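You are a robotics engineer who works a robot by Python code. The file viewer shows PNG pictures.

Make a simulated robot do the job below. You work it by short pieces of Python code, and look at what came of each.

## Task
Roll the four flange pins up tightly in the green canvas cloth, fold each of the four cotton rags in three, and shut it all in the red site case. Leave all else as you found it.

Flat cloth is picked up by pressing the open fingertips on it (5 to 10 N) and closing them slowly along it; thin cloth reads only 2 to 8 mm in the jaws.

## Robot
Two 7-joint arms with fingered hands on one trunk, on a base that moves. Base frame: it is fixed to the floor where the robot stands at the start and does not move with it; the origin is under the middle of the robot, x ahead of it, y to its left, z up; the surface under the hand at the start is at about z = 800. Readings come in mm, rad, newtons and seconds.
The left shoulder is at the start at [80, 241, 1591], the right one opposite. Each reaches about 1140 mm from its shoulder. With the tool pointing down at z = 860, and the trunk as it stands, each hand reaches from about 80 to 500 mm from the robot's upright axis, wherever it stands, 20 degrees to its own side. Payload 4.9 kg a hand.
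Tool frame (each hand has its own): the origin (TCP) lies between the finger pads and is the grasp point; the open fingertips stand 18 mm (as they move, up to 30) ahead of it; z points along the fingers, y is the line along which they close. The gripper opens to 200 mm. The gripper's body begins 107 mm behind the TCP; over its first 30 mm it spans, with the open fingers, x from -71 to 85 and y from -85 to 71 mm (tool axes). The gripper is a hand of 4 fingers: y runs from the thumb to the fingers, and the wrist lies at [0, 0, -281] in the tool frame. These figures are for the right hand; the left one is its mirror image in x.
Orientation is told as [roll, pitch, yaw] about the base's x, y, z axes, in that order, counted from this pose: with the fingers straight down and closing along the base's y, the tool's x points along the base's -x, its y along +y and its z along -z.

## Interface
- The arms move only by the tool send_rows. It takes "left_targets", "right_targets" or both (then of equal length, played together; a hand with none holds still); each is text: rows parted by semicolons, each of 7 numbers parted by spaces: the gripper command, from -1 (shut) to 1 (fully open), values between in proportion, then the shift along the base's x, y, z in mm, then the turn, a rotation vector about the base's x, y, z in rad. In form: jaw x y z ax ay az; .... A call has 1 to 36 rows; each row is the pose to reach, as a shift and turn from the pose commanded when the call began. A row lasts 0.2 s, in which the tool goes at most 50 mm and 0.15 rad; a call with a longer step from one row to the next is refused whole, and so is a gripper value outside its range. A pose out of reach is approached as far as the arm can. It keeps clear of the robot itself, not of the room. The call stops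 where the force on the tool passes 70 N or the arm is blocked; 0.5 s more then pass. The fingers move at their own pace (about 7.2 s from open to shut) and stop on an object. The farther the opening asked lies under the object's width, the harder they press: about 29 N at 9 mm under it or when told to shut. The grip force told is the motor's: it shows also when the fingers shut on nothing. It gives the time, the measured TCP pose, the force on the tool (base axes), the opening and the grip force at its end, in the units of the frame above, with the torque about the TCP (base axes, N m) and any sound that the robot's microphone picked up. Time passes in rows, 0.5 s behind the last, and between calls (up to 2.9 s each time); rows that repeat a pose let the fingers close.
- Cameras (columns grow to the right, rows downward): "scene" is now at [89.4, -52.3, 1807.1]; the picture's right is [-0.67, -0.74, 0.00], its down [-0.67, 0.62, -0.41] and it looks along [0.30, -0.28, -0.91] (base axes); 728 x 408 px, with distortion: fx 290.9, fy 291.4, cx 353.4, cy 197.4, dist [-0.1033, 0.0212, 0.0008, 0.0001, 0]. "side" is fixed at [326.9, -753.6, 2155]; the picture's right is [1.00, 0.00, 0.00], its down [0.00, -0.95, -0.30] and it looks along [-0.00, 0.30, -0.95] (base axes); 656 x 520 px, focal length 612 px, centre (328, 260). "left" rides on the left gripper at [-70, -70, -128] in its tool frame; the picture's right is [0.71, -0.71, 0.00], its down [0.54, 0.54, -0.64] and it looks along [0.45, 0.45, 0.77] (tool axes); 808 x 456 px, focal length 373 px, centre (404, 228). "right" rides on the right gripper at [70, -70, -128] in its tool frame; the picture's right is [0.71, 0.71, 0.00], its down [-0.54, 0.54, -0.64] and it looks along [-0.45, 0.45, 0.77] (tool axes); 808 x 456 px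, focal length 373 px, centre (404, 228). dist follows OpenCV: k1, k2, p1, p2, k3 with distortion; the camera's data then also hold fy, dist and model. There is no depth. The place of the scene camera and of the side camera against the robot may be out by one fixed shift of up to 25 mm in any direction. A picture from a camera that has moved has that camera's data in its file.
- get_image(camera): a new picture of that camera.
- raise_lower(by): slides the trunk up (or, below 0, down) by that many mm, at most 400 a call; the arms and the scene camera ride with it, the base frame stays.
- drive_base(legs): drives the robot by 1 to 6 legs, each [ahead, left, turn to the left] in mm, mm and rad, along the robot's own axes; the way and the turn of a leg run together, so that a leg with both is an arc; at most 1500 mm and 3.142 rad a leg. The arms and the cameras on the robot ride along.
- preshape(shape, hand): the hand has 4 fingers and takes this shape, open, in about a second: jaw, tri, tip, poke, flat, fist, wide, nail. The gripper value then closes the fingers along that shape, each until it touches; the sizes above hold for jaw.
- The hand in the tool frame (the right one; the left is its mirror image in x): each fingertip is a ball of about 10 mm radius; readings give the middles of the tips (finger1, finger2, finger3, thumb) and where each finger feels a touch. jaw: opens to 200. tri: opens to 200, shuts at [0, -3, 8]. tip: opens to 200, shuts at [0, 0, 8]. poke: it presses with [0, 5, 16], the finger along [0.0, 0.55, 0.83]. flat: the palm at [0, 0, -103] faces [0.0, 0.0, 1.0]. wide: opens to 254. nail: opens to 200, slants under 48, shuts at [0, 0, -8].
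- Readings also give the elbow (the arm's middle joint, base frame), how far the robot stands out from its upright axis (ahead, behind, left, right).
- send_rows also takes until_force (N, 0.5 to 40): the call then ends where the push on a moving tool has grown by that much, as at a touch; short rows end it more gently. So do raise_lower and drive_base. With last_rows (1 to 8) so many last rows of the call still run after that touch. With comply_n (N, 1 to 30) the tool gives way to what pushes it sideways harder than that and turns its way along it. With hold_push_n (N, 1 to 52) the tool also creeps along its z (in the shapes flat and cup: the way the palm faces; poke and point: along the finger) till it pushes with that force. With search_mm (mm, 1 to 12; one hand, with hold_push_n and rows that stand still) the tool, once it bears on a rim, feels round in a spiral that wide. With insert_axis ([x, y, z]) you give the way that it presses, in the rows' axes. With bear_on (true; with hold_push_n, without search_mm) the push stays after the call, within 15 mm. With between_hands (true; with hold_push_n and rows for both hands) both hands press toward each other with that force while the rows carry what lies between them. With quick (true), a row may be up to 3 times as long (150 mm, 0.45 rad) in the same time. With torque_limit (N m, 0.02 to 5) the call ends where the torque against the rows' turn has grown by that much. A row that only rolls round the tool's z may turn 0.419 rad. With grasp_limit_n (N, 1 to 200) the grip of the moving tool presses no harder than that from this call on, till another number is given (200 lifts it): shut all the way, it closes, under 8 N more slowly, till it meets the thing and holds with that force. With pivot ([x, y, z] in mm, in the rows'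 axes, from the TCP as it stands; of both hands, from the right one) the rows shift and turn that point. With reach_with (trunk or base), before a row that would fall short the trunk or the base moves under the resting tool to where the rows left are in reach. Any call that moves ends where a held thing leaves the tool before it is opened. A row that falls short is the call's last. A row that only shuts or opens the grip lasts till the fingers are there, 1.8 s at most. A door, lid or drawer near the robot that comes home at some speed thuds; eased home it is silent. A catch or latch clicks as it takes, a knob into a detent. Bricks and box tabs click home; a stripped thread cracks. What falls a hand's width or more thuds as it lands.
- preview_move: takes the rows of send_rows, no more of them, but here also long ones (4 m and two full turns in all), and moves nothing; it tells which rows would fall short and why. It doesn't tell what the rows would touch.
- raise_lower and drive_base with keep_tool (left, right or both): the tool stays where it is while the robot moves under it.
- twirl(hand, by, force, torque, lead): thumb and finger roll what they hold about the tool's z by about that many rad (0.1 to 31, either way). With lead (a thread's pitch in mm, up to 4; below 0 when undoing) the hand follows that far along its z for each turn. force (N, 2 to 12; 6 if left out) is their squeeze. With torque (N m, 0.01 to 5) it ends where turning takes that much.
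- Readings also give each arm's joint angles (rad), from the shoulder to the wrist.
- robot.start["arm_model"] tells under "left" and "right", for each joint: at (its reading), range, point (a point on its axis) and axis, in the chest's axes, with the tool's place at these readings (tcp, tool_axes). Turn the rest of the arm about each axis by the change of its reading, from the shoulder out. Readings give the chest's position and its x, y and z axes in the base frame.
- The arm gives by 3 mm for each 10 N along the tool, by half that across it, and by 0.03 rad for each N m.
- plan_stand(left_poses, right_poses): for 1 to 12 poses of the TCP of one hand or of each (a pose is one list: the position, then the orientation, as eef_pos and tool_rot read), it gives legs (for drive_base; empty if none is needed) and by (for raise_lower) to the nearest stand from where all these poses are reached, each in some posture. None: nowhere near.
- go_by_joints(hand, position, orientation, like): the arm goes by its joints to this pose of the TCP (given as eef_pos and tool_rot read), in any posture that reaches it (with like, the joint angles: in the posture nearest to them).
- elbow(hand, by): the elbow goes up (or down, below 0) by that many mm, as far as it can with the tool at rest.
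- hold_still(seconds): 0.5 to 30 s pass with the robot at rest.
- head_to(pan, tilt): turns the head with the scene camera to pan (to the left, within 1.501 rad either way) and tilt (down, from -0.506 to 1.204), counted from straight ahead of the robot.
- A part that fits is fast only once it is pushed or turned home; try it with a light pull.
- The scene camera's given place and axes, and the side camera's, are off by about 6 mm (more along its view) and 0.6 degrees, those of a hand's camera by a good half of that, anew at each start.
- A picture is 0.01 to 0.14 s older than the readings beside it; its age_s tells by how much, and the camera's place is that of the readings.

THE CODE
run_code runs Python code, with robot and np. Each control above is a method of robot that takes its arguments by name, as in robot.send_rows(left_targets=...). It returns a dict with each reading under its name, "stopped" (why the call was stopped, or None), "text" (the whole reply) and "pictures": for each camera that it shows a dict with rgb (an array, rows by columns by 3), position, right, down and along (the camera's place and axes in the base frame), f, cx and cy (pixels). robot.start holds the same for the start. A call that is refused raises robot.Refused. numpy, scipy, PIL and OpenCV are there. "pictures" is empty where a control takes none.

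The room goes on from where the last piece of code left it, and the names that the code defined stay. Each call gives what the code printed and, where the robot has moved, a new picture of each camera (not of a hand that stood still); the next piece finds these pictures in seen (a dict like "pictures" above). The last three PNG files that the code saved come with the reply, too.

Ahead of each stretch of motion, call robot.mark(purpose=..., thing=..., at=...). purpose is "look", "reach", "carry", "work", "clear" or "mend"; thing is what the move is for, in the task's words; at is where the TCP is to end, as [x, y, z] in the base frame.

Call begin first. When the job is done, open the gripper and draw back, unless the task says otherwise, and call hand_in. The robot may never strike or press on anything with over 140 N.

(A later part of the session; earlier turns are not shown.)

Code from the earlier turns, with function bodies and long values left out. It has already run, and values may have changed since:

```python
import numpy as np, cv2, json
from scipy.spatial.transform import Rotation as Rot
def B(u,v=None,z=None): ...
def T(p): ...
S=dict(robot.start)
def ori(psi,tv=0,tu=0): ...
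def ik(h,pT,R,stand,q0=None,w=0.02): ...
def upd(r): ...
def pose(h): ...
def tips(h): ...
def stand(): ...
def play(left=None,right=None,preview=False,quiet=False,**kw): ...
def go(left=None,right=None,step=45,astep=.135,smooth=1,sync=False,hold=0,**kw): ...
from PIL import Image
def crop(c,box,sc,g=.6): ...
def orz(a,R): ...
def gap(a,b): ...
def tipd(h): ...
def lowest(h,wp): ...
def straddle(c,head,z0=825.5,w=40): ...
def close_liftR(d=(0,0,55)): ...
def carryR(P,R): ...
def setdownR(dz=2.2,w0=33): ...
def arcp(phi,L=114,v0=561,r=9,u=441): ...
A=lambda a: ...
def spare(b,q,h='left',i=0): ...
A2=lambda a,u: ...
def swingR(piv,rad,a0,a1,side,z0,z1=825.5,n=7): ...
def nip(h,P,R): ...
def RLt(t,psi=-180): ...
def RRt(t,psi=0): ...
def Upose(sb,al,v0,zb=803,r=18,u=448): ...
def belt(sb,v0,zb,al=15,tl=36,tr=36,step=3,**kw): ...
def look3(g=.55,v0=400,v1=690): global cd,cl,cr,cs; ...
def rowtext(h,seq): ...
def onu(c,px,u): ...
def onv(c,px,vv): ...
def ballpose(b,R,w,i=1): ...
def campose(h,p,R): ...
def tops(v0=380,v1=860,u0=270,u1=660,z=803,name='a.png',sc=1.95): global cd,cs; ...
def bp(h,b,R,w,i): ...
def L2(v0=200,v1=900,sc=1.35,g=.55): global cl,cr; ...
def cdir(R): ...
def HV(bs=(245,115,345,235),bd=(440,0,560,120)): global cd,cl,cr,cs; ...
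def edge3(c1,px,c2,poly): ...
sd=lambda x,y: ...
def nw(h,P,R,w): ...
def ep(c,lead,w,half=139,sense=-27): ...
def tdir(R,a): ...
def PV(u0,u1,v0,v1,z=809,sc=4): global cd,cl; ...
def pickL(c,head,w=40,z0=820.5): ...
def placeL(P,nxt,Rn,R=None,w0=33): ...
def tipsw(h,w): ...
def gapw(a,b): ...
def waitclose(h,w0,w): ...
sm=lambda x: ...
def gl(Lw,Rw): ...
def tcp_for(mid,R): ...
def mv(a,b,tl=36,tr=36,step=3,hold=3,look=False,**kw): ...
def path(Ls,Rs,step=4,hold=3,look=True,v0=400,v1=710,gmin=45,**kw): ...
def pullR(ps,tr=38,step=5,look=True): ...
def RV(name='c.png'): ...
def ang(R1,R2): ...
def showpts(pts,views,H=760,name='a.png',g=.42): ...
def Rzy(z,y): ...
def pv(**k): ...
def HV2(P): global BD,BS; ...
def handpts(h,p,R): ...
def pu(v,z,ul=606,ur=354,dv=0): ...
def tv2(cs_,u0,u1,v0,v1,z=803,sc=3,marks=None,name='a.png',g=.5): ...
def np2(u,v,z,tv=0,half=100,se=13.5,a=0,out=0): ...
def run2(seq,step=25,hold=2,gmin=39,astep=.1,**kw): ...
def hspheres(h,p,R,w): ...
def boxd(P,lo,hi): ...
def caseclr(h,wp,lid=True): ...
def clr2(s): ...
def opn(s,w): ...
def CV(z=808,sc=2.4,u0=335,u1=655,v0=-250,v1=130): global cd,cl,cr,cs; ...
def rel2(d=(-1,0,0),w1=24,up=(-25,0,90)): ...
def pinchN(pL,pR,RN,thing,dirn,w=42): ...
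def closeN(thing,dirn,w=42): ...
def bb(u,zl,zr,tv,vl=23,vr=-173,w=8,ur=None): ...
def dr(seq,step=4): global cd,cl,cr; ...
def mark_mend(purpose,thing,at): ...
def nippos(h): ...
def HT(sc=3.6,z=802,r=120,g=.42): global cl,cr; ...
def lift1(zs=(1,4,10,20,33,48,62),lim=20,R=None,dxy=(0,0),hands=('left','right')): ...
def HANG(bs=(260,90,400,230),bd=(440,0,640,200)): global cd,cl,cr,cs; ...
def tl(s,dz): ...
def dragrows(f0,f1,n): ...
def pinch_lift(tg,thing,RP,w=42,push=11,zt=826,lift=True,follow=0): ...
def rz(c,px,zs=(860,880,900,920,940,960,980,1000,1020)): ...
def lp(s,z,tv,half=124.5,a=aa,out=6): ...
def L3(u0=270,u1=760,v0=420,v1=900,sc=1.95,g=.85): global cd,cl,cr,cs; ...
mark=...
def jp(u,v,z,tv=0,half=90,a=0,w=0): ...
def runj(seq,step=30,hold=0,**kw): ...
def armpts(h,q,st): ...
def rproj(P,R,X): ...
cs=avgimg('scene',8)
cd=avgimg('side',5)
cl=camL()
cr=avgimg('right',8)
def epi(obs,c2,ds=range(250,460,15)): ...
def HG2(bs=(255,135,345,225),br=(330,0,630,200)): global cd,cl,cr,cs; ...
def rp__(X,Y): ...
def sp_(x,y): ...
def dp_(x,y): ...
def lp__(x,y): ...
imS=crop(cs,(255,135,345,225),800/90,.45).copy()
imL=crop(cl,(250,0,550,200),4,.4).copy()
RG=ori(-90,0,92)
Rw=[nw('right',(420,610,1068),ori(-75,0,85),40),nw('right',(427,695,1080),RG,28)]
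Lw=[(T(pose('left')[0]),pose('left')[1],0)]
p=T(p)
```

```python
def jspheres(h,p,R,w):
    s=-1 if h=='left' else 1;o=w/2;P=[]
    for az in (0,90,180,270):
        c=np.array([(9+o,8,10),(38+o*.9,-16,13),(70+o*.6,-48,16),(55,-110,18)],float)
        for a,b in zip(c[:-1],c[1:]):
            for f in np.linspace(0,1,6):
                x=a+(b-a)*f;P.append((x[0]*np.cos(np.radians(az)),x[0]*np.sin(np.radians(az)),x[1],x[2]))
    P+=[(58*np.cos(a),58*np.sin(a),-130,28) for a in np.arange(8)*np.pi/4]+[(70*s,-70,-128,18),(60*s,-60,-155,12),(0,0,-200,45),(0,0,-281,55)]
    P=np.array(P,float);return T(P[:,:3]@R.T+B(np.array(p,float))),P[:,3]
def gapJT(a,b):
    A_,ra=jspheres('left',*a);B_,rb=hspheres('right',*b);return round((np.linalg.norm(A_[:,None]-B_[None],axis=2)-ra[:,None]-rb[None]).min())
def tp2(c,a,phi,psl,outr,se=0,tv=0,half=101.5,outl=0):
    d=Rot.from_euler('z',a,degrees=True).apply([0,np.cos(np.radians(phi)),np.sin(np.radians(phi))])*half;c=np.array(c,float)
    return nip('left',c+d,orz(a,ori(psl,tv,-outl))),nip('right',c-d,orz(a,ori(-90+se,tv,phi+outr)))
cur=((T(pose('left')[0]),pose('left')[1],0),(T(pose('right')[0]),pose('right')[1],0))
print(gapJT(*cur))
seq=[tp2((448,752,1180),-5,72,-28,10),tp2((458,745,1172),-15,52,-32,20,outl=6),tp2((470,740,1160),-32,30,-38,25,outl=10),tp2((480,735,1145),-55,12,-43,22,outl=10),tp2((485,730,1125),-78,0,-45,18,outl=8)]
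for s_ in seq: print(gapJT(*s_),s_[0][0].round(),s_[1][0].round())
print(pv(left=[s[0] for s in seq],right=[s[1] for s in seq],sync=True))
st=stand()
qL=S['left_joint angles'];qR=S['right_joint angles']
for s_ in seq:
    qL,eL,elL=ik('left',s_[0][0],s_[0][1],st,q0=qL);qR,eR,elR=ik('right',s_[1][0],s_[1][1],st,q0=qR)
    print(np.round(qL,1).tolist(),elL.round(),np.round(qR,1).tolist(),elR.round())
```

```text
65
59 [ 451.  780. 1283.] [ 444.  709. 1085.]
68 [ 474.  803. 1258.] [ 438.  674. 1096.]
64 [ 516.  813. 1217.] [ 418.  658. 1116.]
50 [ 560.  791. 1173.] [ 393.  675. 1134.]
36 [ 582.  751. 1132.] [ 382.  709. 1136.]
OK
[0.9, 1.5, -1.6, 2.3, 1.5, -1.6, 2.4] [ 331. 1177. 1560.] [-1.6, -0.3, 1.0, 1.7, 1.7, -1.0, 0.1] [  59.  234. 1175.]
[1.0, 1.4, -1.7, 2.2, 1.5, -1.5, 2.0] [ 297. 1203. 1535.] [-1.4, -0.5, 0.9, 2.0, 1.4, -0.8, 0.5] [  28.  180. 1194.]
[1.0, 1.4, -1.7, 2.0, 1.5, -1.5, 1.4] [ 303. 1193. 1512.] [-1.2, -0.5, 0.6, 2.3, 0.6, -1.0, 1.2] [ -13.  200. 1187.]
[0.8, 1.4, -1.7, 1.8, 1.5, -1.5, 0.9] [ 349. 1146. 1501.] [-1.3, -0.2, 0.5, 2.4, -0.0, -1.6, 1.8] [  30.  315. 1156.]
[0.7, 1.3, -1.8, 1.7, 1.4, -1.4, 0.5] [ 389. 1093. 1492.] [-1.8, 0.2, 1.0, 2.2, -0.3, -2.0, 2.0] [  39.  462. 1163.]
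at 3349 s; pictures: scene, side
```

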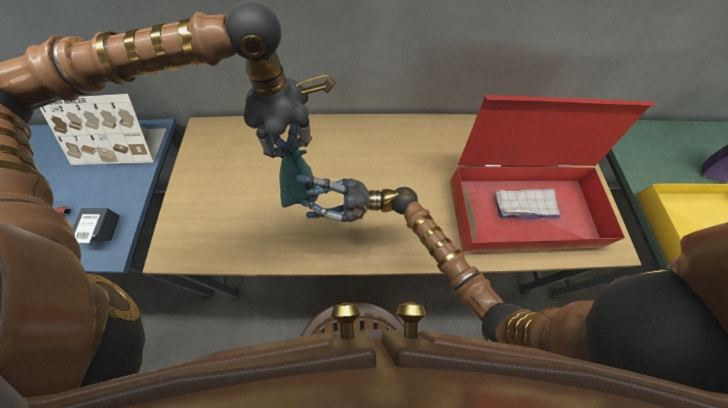

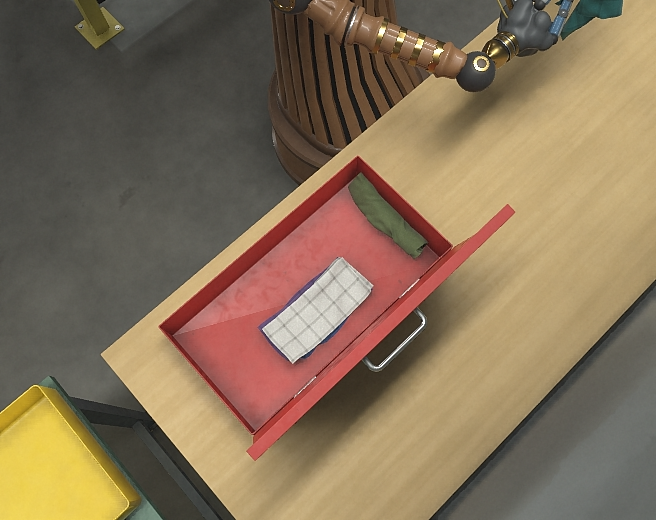

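```python
seq=[tp2((448,752,1180),-5,72,-28,10),tp2((458,742,1170),-15,52,-32,20,outl=6,tv=4),tp2((470,735,1155),-32,30,-38,25,outl=10,tv=12),tp2((480,728,1135),-55,12,-43,22,outl=10,tv=20),tp2((485,722,1110),-76,0,-45,18,outl=8,tv=25)]
qL=S['left_joint angles'];qR=S['right_joint angles']
for s_ in seq:
    qL,eL,elL=ik('left',s_[0][0],s_[0][1],st,q0=qL);qR,eR,elR=ik('right',s_[1][0],s_[1][1],st,q0=qR)
    print(gapJT(*s_),np.round(qL,1).tolist(),elL.round(),np.round(qR,1).tolist(),elR.round())
assert min(gapJT(*s_) for s_ in seq)>25
mark('mend','teal cotton rag',[485,722,1110])
runj(seq,step=18,hold=4)
print(tipd('left'),tipd('right'),T(S['right_elbow']),np.linalg.norm(nippos('left')-nippos('right')))
HANG(bs=(240,110,380,250),bd=(456,0,656,200))
```

```text
59 [0.9, 1.5, -1.6, 2.3, 1.5, -1.6, 2.4] [ 331. 1177. 1560.] [-1.6, -0.3, 1.0, 1.7, 1.7, -1.0, 0.1] [  59.  234. 1175.]
68 [1.0, 1.4, -1.6, 2.2, 1.5, -1.6, 1.9] [ 310. 1191. 1533.] [-1.5, -0.5, 0.9, 1.9, 1.5, -0.8, 0.4] [  42.  182. 1194.]
65 [0.9, 1.4, -1.7, 1.9, 1.6, -1.6, 1.4] [ 348. 1151. 1512.] [-1.4, -0.5, 0.9, 2.2, 0.9, -1.1, 1.0] [  21.  190. 1190.]
49 [0.6, 1.4, -1.8, 1.6, 1.6, -1.7, 0.9] [ 414. 1057. 1509.] [-1.4, -0.3, 0.8, 2.3, 0.5, -1.5, 1.6] [  37.  267. 1165.]
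33 [0.4, 1.4, -1.9, 1.5, 1.4, -1.7, 0.6] [ 446.  976. 1502.] [-1.4, -0.1, 0.8, 2.3, 0.4, -1.7, 2.0] [  51.  341. 1155.]
FL [-2.   2.  -1.3] FR [ 1.2 -0.2  0.8] None
21.0 15.9 [  57.6  327.2 1155. ] 200.78917920694056
at 3363 s; pictures: scene, right, left, side, b.png, a.png
```

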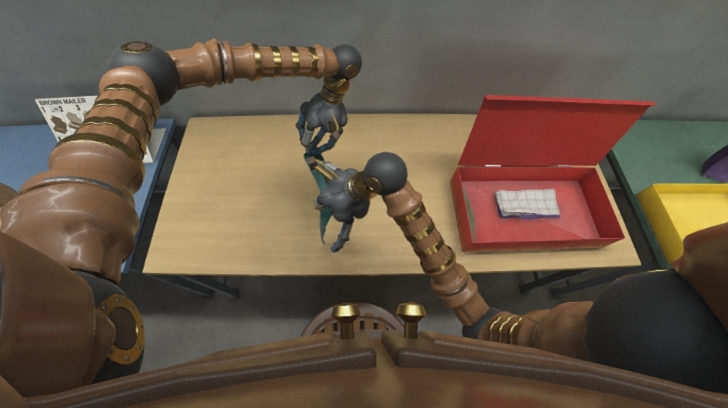

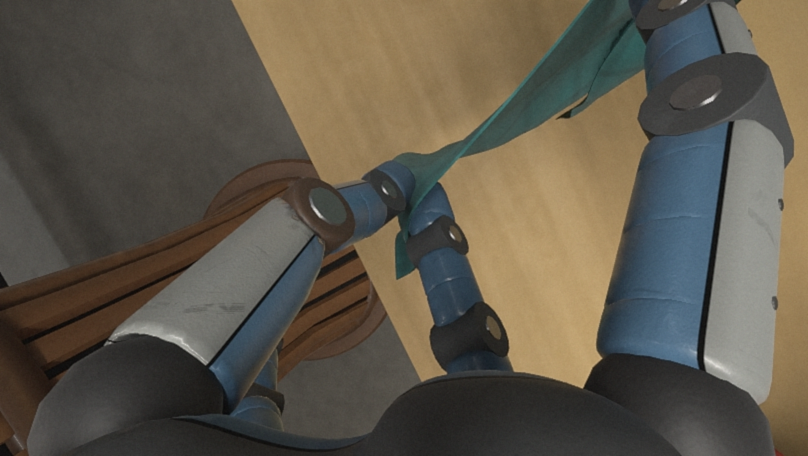

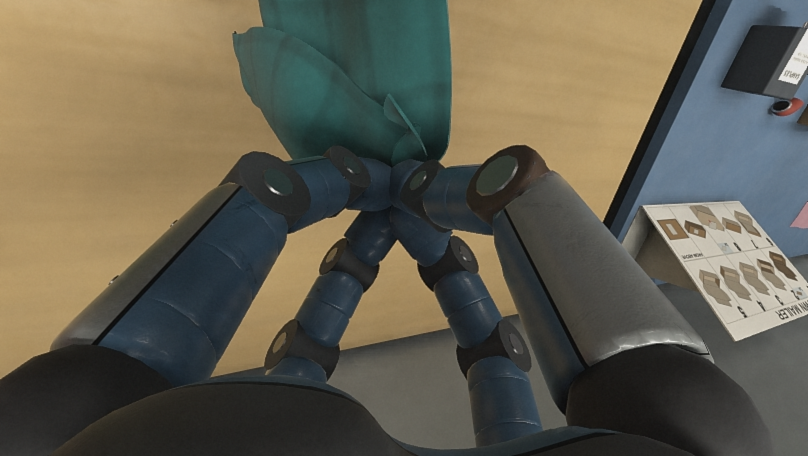

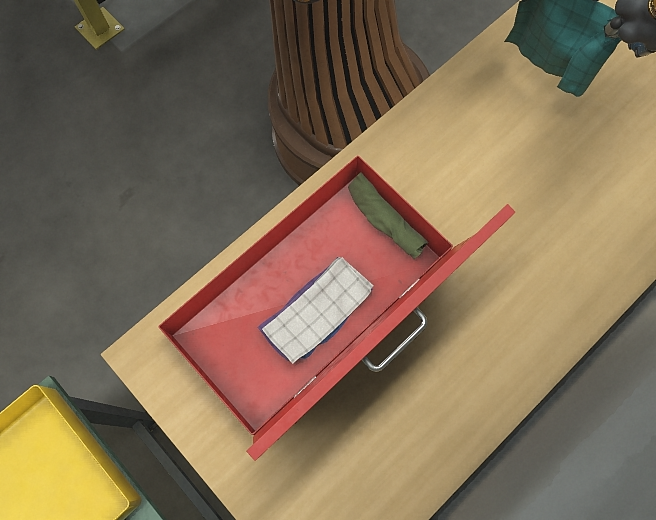

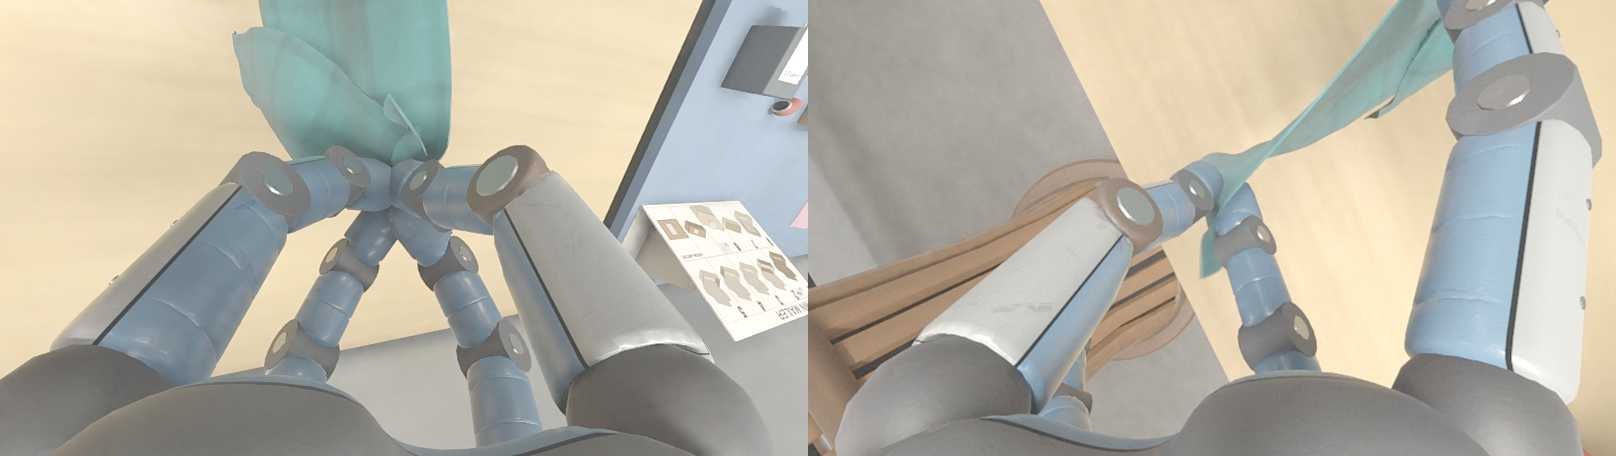

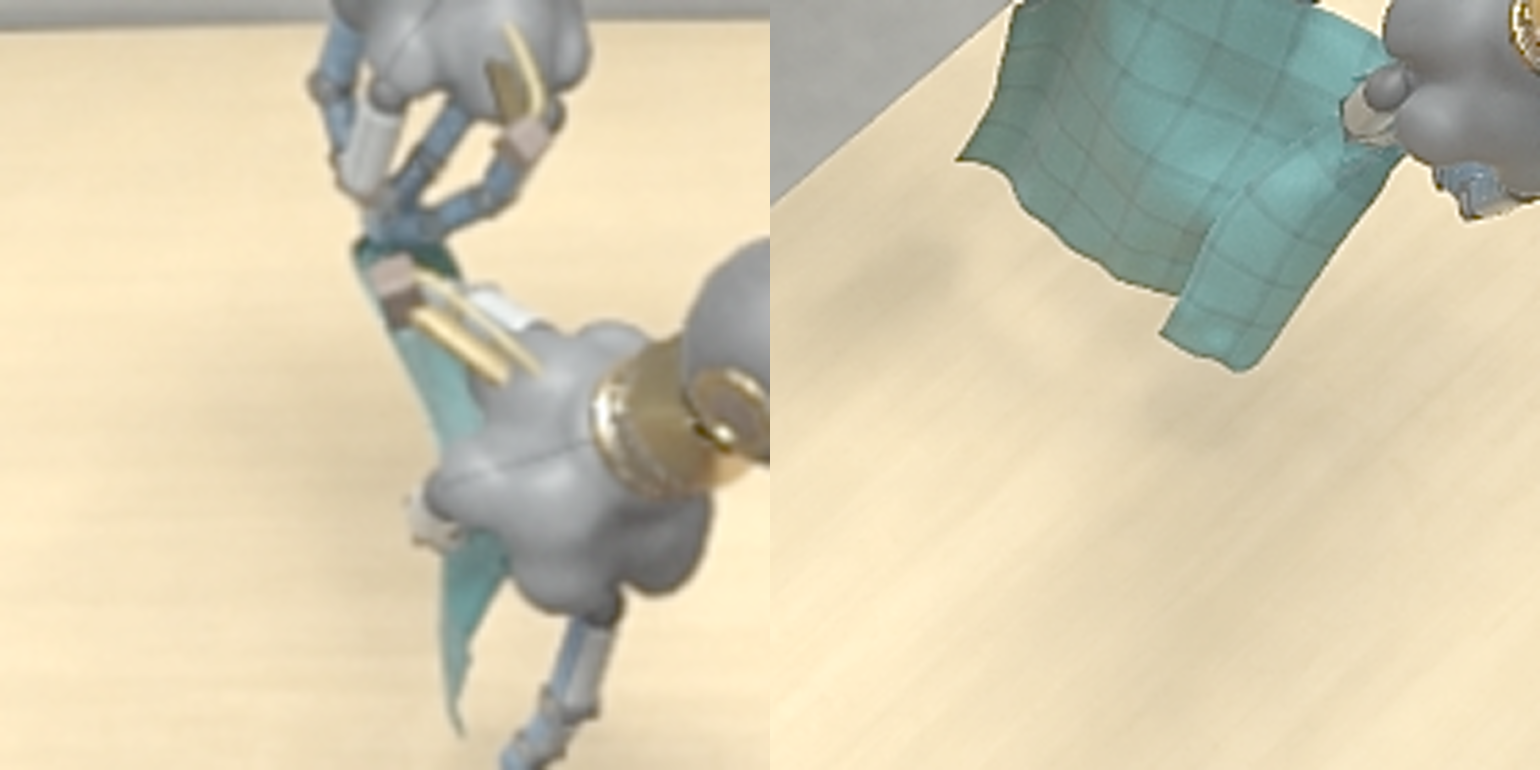

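```python
seq=[tp2((485,722,1110),-76,0,ps,20,outl=ol,tv=25,half=102) for ps,ol in ((-20,13),(10,14),(35,12),(55,10))]
print([gapJT(*s_) for s_ in seq])
assert min(gapJT(*s_) for s_ in seq)>20
runj(seq,step=18,hold=4)
print(tipd('left'),tipd('right'),S['left_joint angles'],np.linalg.norm(nippos('left')-nippos('right')))
HANG(bs=(240,110,380,250),bd=(456,0,656,200))
```

```text
[19, 21, 46, 29]
Traceback (most recent call last):
  File "code772", line 3, in <module>
    assert min(gapJT(*s_) for s_ in seq)>20
           ^^^^^^^^^^^^^^^^^^^^^^^^^^^^^^^^
AssertionError
at 3363 s; pictures: none, as the robot has not moved
```

```python
seq=[tp2((485,722,1110),-76,0,ps,orr,outl=ol,tv=25,half=102) for ps,ol,orr in ((-35,14,24),(-15,18,28),(5,18,28),(30,15,24),(52,12,20))]
print([gapJT(*s_) for s_ in seq])
assert min(gapJT(*s_) for s_ in seq)>25
runj(seq,step=18,hold=4)
print(tipd('left'),tipd('right'),S['left_joint angles'],np.linalg.norm(nippos('left')-nippos('right')))
HANG(bs=(240,110,380,250),bd=(456,0,656,200))
```

```text
[33, 25, 27, 45, 35]
Traceback (most recent call last):
  File "code773", line 3, in <module>
    assert min(gapJT(*s_) for s_ in seq)>25
           ^^^^^^^^^^^^^^^^^^^^^^^^^^^^^^^^
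AssertionError
at 3363 s; pictures: none, as the robot has not moved
```

```python
runj(seq,step=18,hold=4)
print(tipd('left'),tipd('right'),S['left_joint angles'],np.linalg.norm(nippos('left')-nippos('right')))
HANG(bs=(240,110,380,250),bd=(456,0,656,200))
```

```text
FL [-1.1  2.1 -2.2] FR [1.6 0.4 0.8] None
21.0 15.1 [0.372, 1.36, -1.85, 1.415, 1.482, -1.737, 2.194] 204.74326061998156
at 3379 s; pictures: scene, left, side, b.png, a.png
```

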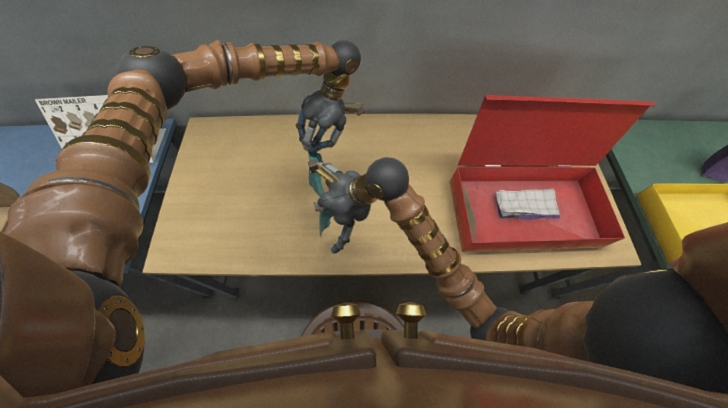

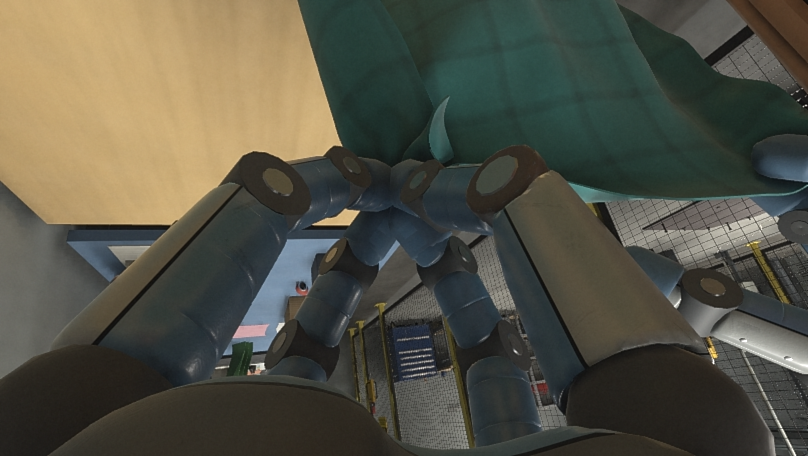

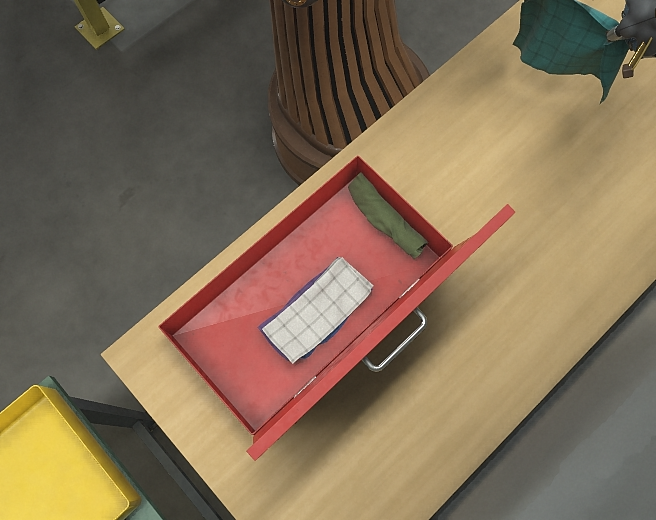

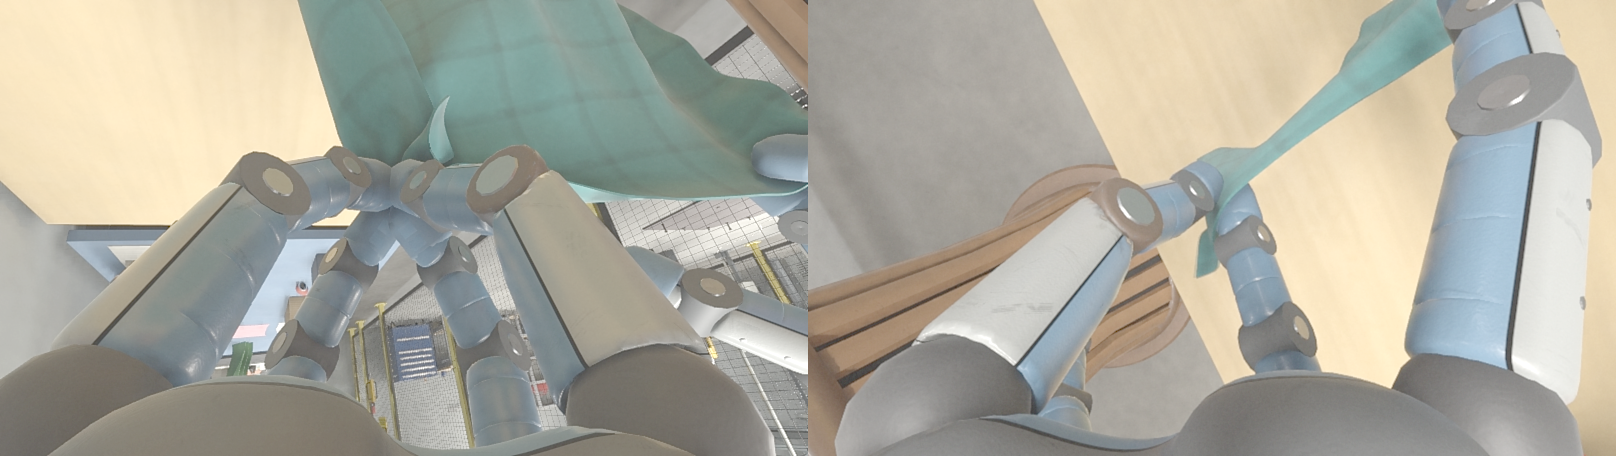

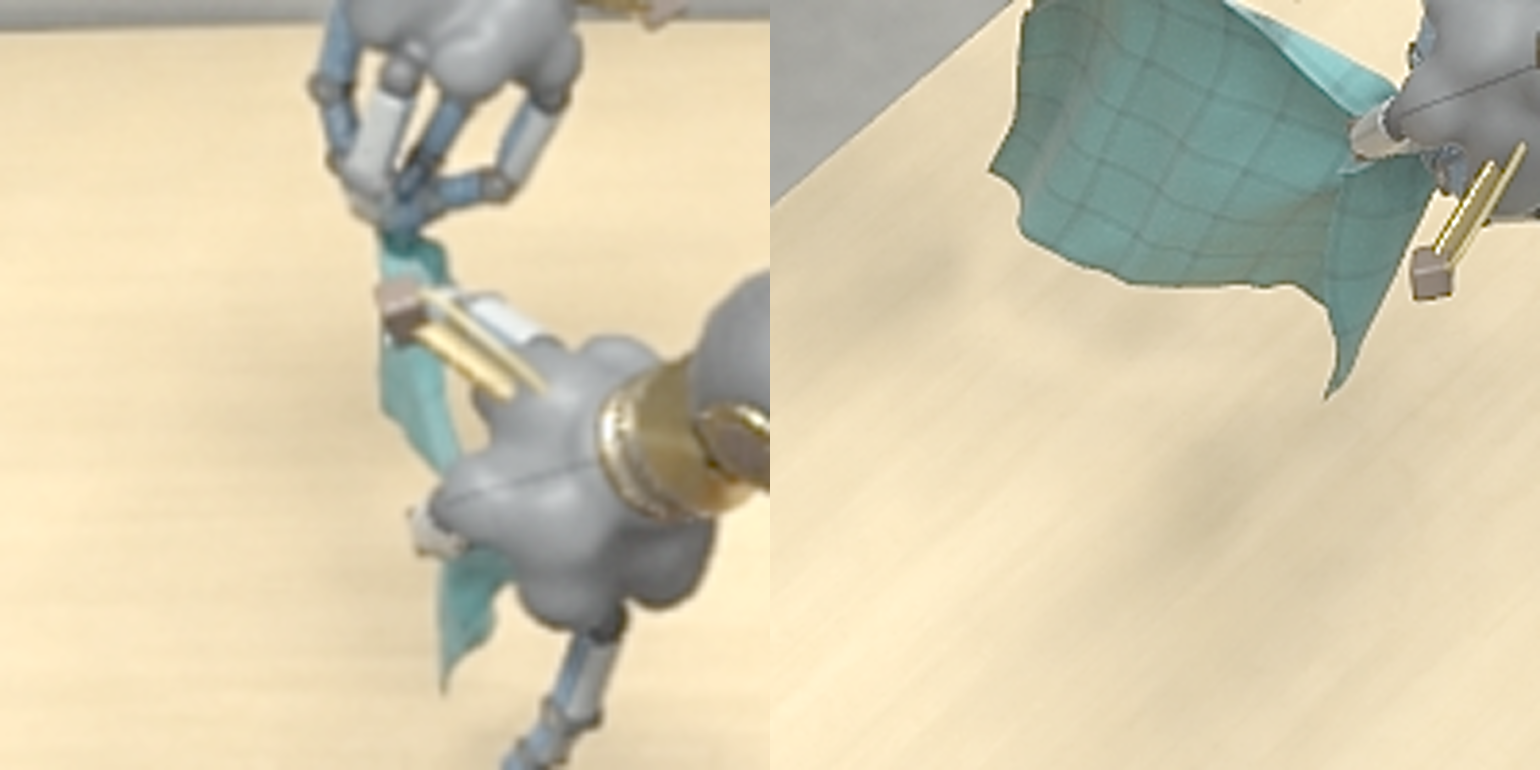

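```python
def zmin2(s_):
    A_,ra=jspheres('left',*s_[0]);B_,rb=hspheres('right',*s_[1]);return round((A_[:,2]-ra).min()),round((B_[:,2]-rb).min())
seq=[tp2(c,-76,0,ps,orr,outl=ol,tv=tv_,half=101.5) for c,ps,ol,orr,tv_ in (((505,745,1070),75,15,26,22),((515,745,1030),90,15,26,20),((510,700,985),90,16,24,22),((503,650,940),80,16,20,24),((496,600,895),65,16,14,25),((490,555,860),52,15,8,25),((486,520,843),47,14,4,25),((484,500,836),46,14,3,25))]
qL=S['left_joint angles'];qR=S['right_joint angles']
for s_ in seq:
    qL,eL,elL=ik('left',s_[0][0],s_[0][1],st,q0=qL);qR,eR,elR=ik('right',s_[1][0],s_[1][1],st,q0=qR)
    print(gapJT(*s_),zmin2(s_),round(eL),round(eR),np.round(qL,1).tolist(),np.round(qR,1).tolist(),round(min(caseclr('right',s_[1]).values())),round(min(caseclr('left',s_[0]).values())))
print(pv(left=[s[0] for s in seq],right=[s[1] for s in seq],sync=True))
```

```text
23 (1054, 1010) 0 0 [0.4, 1.3, -1.8, 1.3, 1.5, -1.7, 2.4] [-1.6, -0.2, 0.8, 2.2, 0.3, -1.5, 2.1] 431 408
22 (1014, 970) 0 0 [0.4, 1.2, -1.8, 1.2, 1.4, -1.6, 2.6] [-1.6, -0.2, 0.8, 2.1, 0.2, -1.4, 2.1] 416 411
23 (968, 929) 0 0 [0.2, 1.2, -1.8, 1.0, 1.4, -1.6, 2.6] [-1.5, -0.3, 0.8, 2.1, 0.3, -1.3, 2.1] 352 353
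21 (924, 892) 0 0 [-0.0, 1.1, -1.8, 0.7, 1.4, -1.6, 2.4] [-1.5, -0.4, 0.8, 2.0, 0.5, -1.2, 2.0] 286 292
29 (878, 860) 10 0 [-0.3, 1.0, -1.7, 0.2, 1.5, -1.5, 1.9] [-1.5, -0.5, 0.8, 1.9, 0.7, -1.2, 1.9] 224 237
40 (843, 838) 40 0 [-0.4, 1.0, -1.7, 0.2, 1.5, -1.4, 1.8] [-1.5, -0.5, 0.9, 1.8, 0.7, -1.2, 1.8] 174 190
43 (826, 830) 58 0 [-0.4, 1.0, -1.7, 0.2, 1.5, -1.4, 1.7] [-1.5, -0.5, 0.9, 1.7, 0.8, -1.3, 1.8] 138 154
43 (819, 825) 70 0 [-0.5, 1.0, -1.7, 0.2, 1.5, -1.4, 1.7] [-1.5, -0.5, 1.0, 1.7, 0.8, -1.3, 1.7] 117 134
left hand would fall short: row 11, 12, 13, 14, 15 (row 11: the arm is stretched; short by 13.0 mm and 0.052 rad; the last pose is in reach with the trunk moved by -150.0 mm; with reach_with the robot looks for a place from which the rows are in reach)
at 3383 s; pictures: scene, side
```

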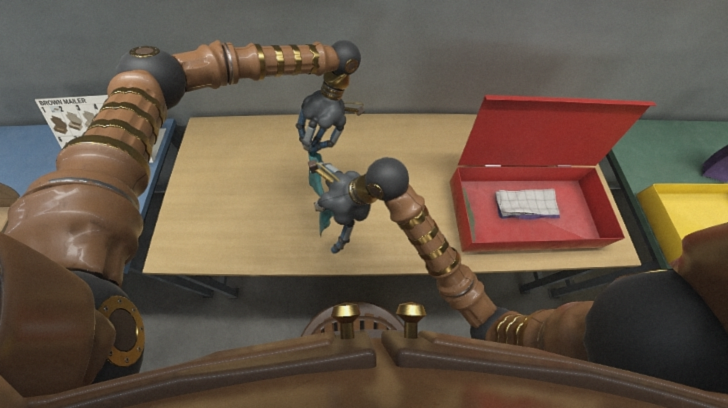

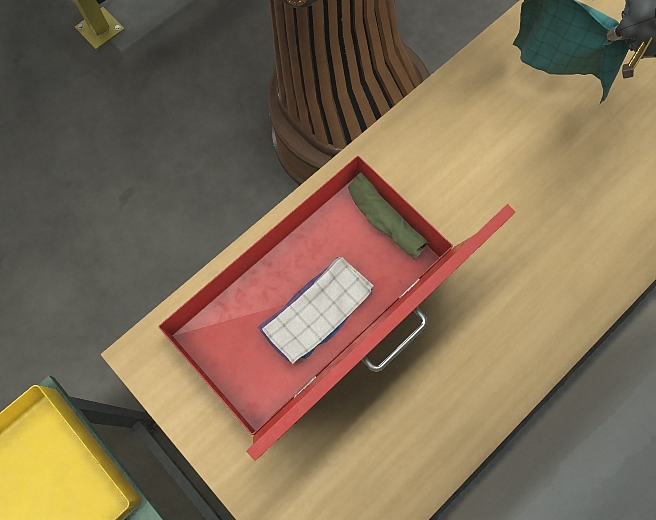

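```python
st=stand();st2=(st[0],st[1],st[2],st[3]-100)
pre=[tp2(c,-76,0,ps,orr,outl=ol,tv=tv_,half=101.5) for c,ps,ol,orr,tv_ in (((492,750,1122),72,15,27,22),((500,780,1135),90,15,27,20))]
seq=[tp2(c,-76,0,ps,orr,outl=ol,tv=tv_,half=101.5) for c,ps,ol,orr,tv_ in (((500,775,1025),90,15,27,20),((496,738,985),90,16,25,22),((490,690,940),80,16,22,24),((484,640,895),65,14,14,25),((479,595,860),52,10,8,25),((476,560,843),47,8,4,25),((474,540,836),46,7,3,25))]
qL=S['left_joint angles'];qR=S['right_joint angles']
for s_,stx in [(x,st) for x in pre]+[(x,st2) for x in seq]:
    qL,eL,elL=ik('left',s_[0][0],s_[0][1],stx,q0=qL);qR,eR,elR=ik('right',s_[1][0],s_[1][1],stx,q0=qR)
    print(gapJT(*s_),zmin2(s_),round(eL),round(eR),np.round(qL,1).tolist(),np.round(qR,1).tolist(),elR.round())
```

```text
24 (1105, 1060) 0 0 [0.4, 1.4, -1.8, 1.4, 1.5, -1.7, 2.4] [-1.6, -0.2, 0.8, 2.3, 0.2, -1.6, 2.1] [  57.  324. 1156.]
23 (1119, 1073) 0 0 [0.5, 1.4, -1.8, 1.4, 1.5, -1.7, 2.7] [-1.6, -0.0, 0.8, 2.3, 0.1, -1.7, 2.1] [  56.  383. 1154.]
23 (1009, 963) 0 0 [0.5, 1.4, -1.8, 1.4, 1.5, -1.7, 2.7] [-1.6, -0.1, 0.8, 2.3, 0.1, -1.6, 2.1] [  56.  369. 1054.]
23 (968, 927) 0 0 [0.4, 1.3, -1.8, 1.3, 1.5, -1.7, 2.7] [-1.5, -0.2, 0.8, 2.2, 0.3, -1.5, 2.1] [  54.  303. 1059.]
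22 (924, 888) 0 0 [0.2, 1.2, -1.9, 1.1, 1.5, -1.7, 2.6] [-1.5, -0.3, 0.8, 2.2, 0.4, -1.4, 2.1] [  43.  241. 1071.]
26 (878, 860) 0 0 [0.1, 1.2, -1.9, 1.0, 1.5, -1.6, 2.3] [-1.4, -0.4, 0.8, 2.1, 0.6, -1.4, 2.0] [  37.  220. 1078.]
33 (843, 838) 0 0 [-0.0, 1.2, -1.9, 0.9, 1.4, -1.6, 2.1] [-1.4, -0.4, 0.9, 2.0, 0.7, -1.5, 2.0] [  33.  207. 1083.]
36 (826, 830) 0 0 [-0.1, 1.1, -1.9, 0.8, 1.4, -1.5, 2.1] [-1.4, -0.4, 0.9, 2.0, 0.7, -1.5, 1.9] [  32.  199. 1086.]
36 (819, 825) 0 0 [-0.2, 1.1, -1.8, 0.7, 1.4, -1.5, 2.0] [-1.4, -0.5, 0.9, 2.0, 0.8, -1.5, 1.9] [  29.  189. 1090.]
at 3383 s; pictures: none, as the robot has not moved
```

```python
mark('mend','teal cotton rag',[474,540,836])
runj(pre,step=20)
upd(robot.raise_lower(by=-100));print(stand(),nippos('left').round(),nippos('right').round(),tipd('right'))
runj(seq,step=20,hold=2)
print(tipd('left'),tipd('right'),nippos('left').round(),nippos('right').round(),T(S['right_elbow']))
L3(u0=270,u1=720,v0=420,v1=870,sc=2.1,g=.6)
```

```text
FL [-0.3  0.6 -1.2] FR [ 0.4 -0.5  0.4] None
(np.float64(-49.25982546422365), np.float64(606.2272837766659), np.float64(-0.23983498024058833), 1500.8) [ 598.  805. 1035.] [ 401.  756. 1036.] 15.1
FL [-1.4  1.6 -1.1] FR [-0.4  0.3  0.6] None
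21.0 15.1 [573. 563. 836.] [377. 515. 835.] [  26.6  187.6 1090. ]
at 3394 s; pictures: scene, right, left, side, a.png, b.png
```

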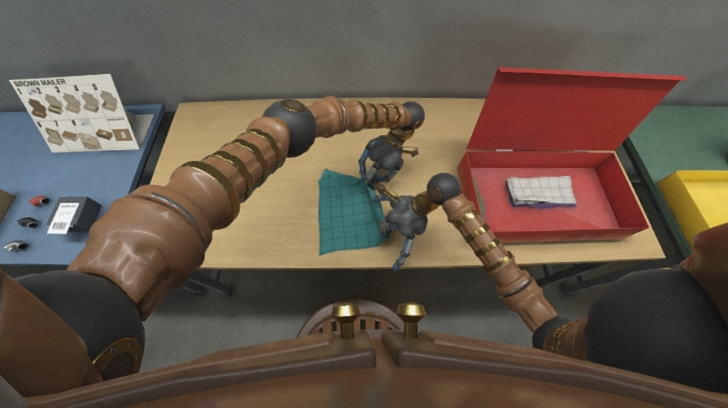

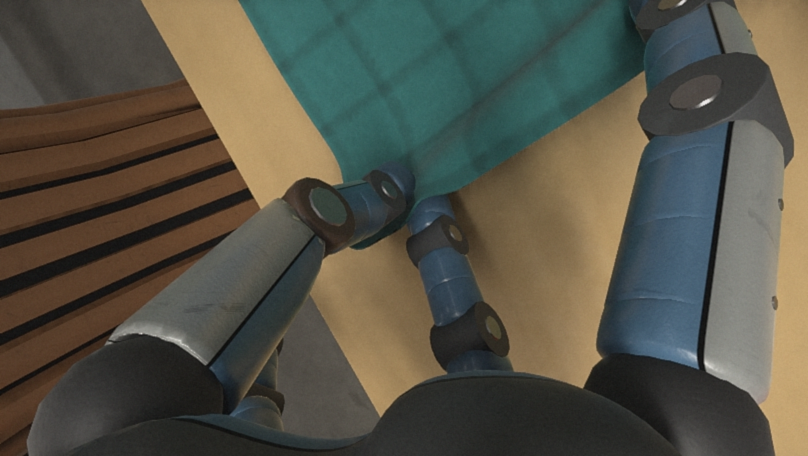

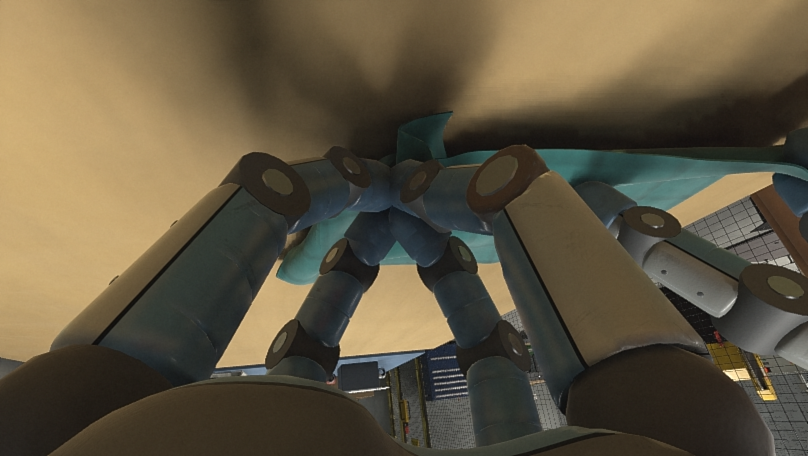

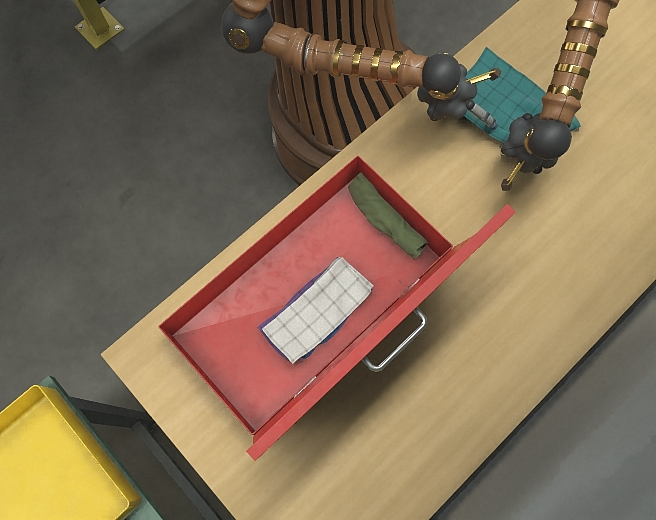

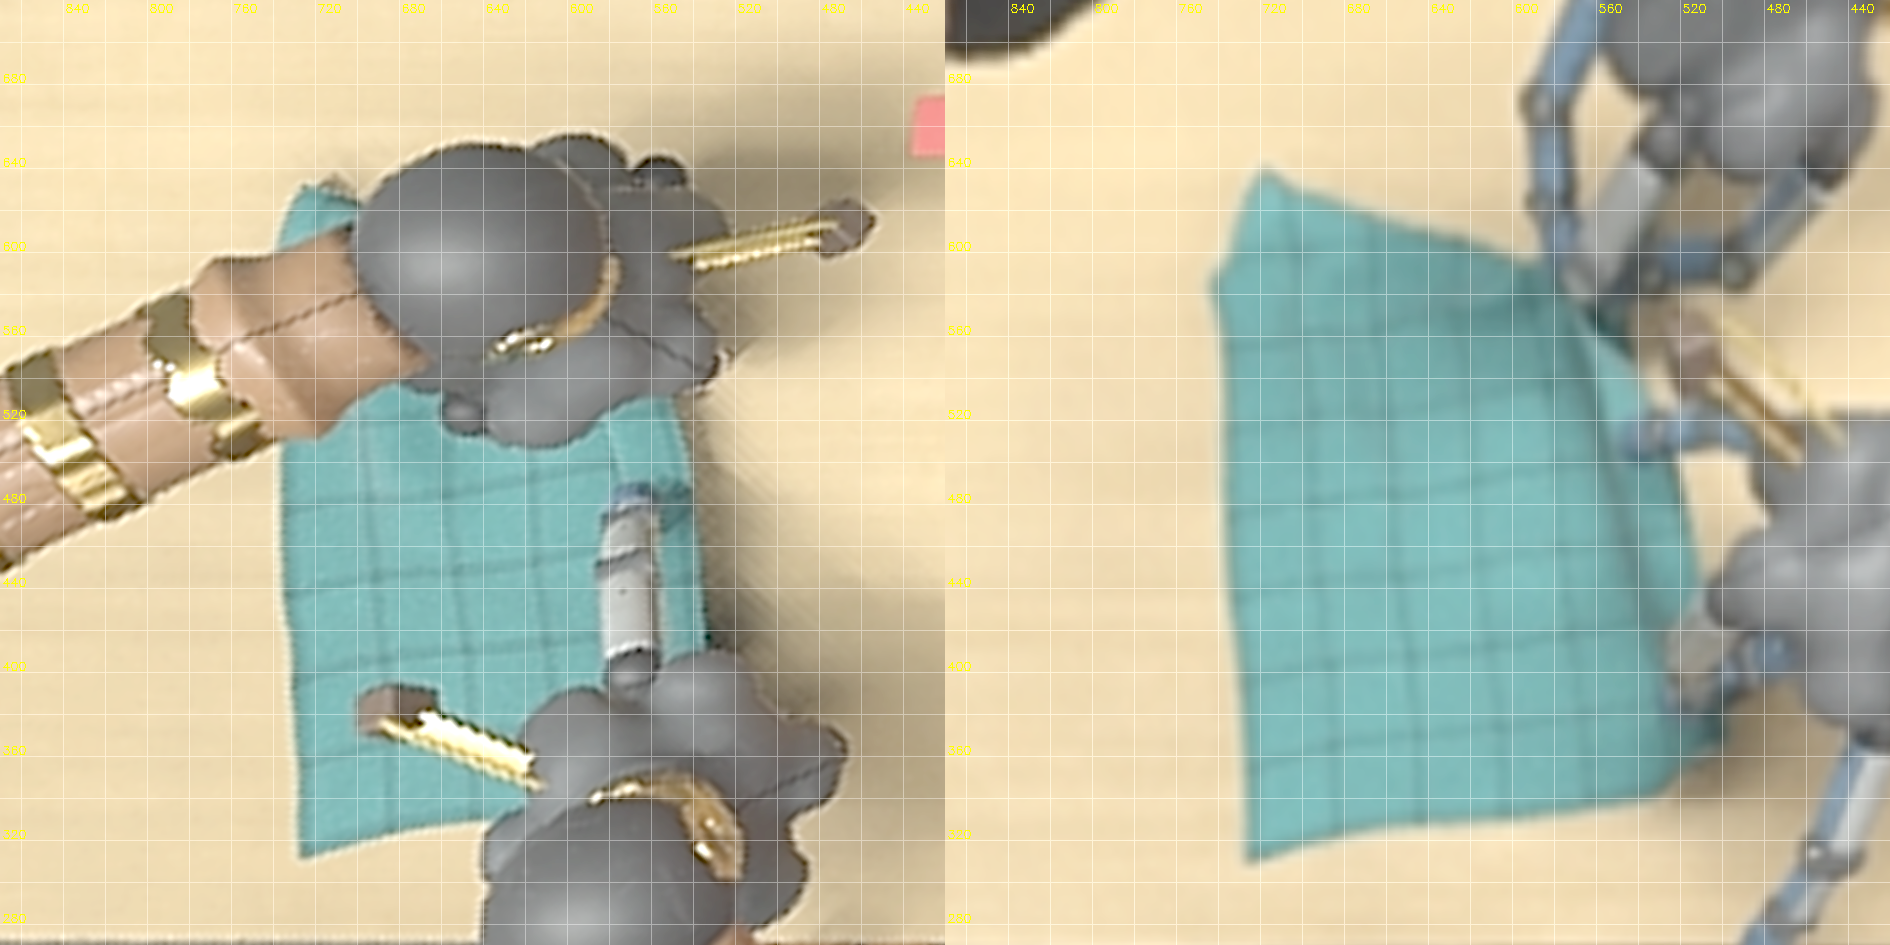

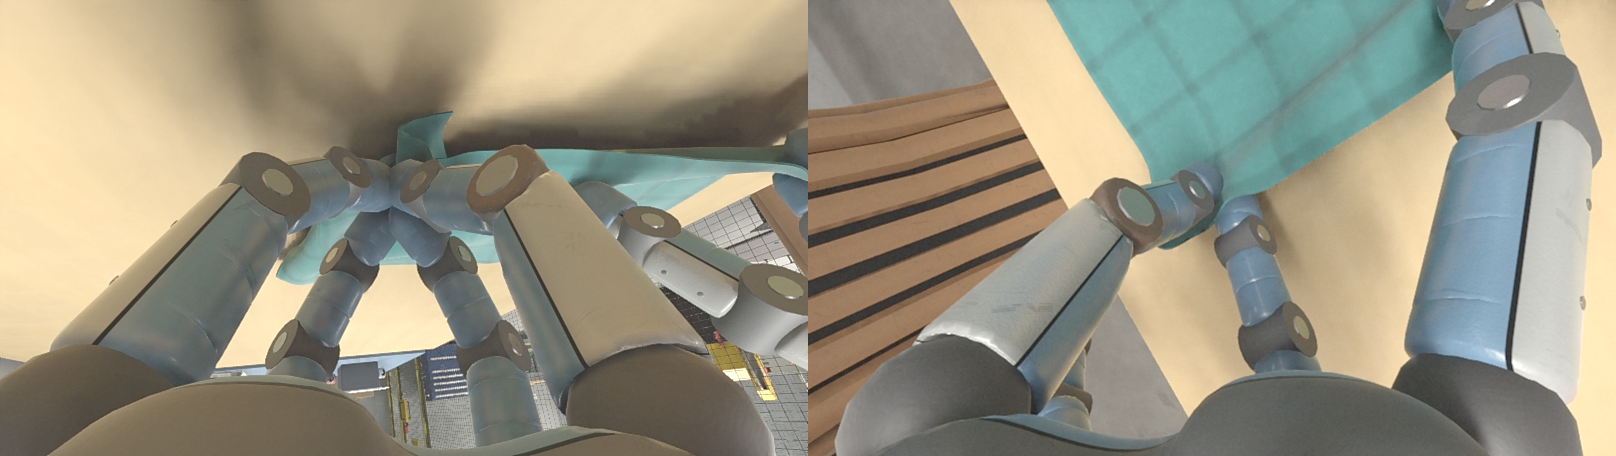

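```python
pL,RL=pose('left');pR,RR=pose('right');pL=T(pL);pR=T(pR)
mark('clear','teal cotton rag',[380,420,930])
n=np.array([0.15,-0.99,0])
Rr=[(pR+n*s+[du,0,z],RR,w) for s,du,z,w in ((1,0,0,6),(3,-1,0,12),(7,-3,1,18),(14,-6,3,22),(26,-10,9,24),(40,-14,22,24),(55,-18,45,26),(68,-20,72,28),(75,-20,95,30),(78,-20,105,30),(78,-20,105,30),(78,-20,105,30),(78,-20,105,30),(78,-20,105,30),(78,-20,105,30),(78,-20,105,30))]
Lr=[(pL+n*s+[du,0,z],RL,w) for s,du,z,w in ((0,0,0,0),(0,0,-2,0),(1,1,-4,0),(2,2,-5,0),(3,3,-6,0),(4,4,-6,6),(5,5,-5,12),(6,6,-4,18),(7,7,-2,24),(8,8,1,30),(10,9,6,36),(12,10,16,40),(14,11,34,42),(16,10,60,42),(16,6,88,42),(16,0,105,42))]
print([gapJT(a,b) for a,b in zip(Lr,Rr)],[zmin2((a,b)) for a,b in zip(Lr,Rr)])
r=play(left=Lr,right=Rr,quiet=True)
L3(u0=270,u1=720,v0=420,v1=870,sc=2.1,g=.6)
```

```text
[13, 15, 18, 23, 23, 24, 22, 10, 6, 8, 8, 10, 17, 27, 12, 3] [(819, 823), (817, 822), (815, 821), (814, 822), (813, 828), (812, 841), (812, 864), (812, 890), (813, 913), (815, 923), (819, 923), (828, 923), (845, 923), (871, 923), (899, 923), (916, 923)]
at 3398 s; pictures: scene, right, left, side, a.png, b.png
```

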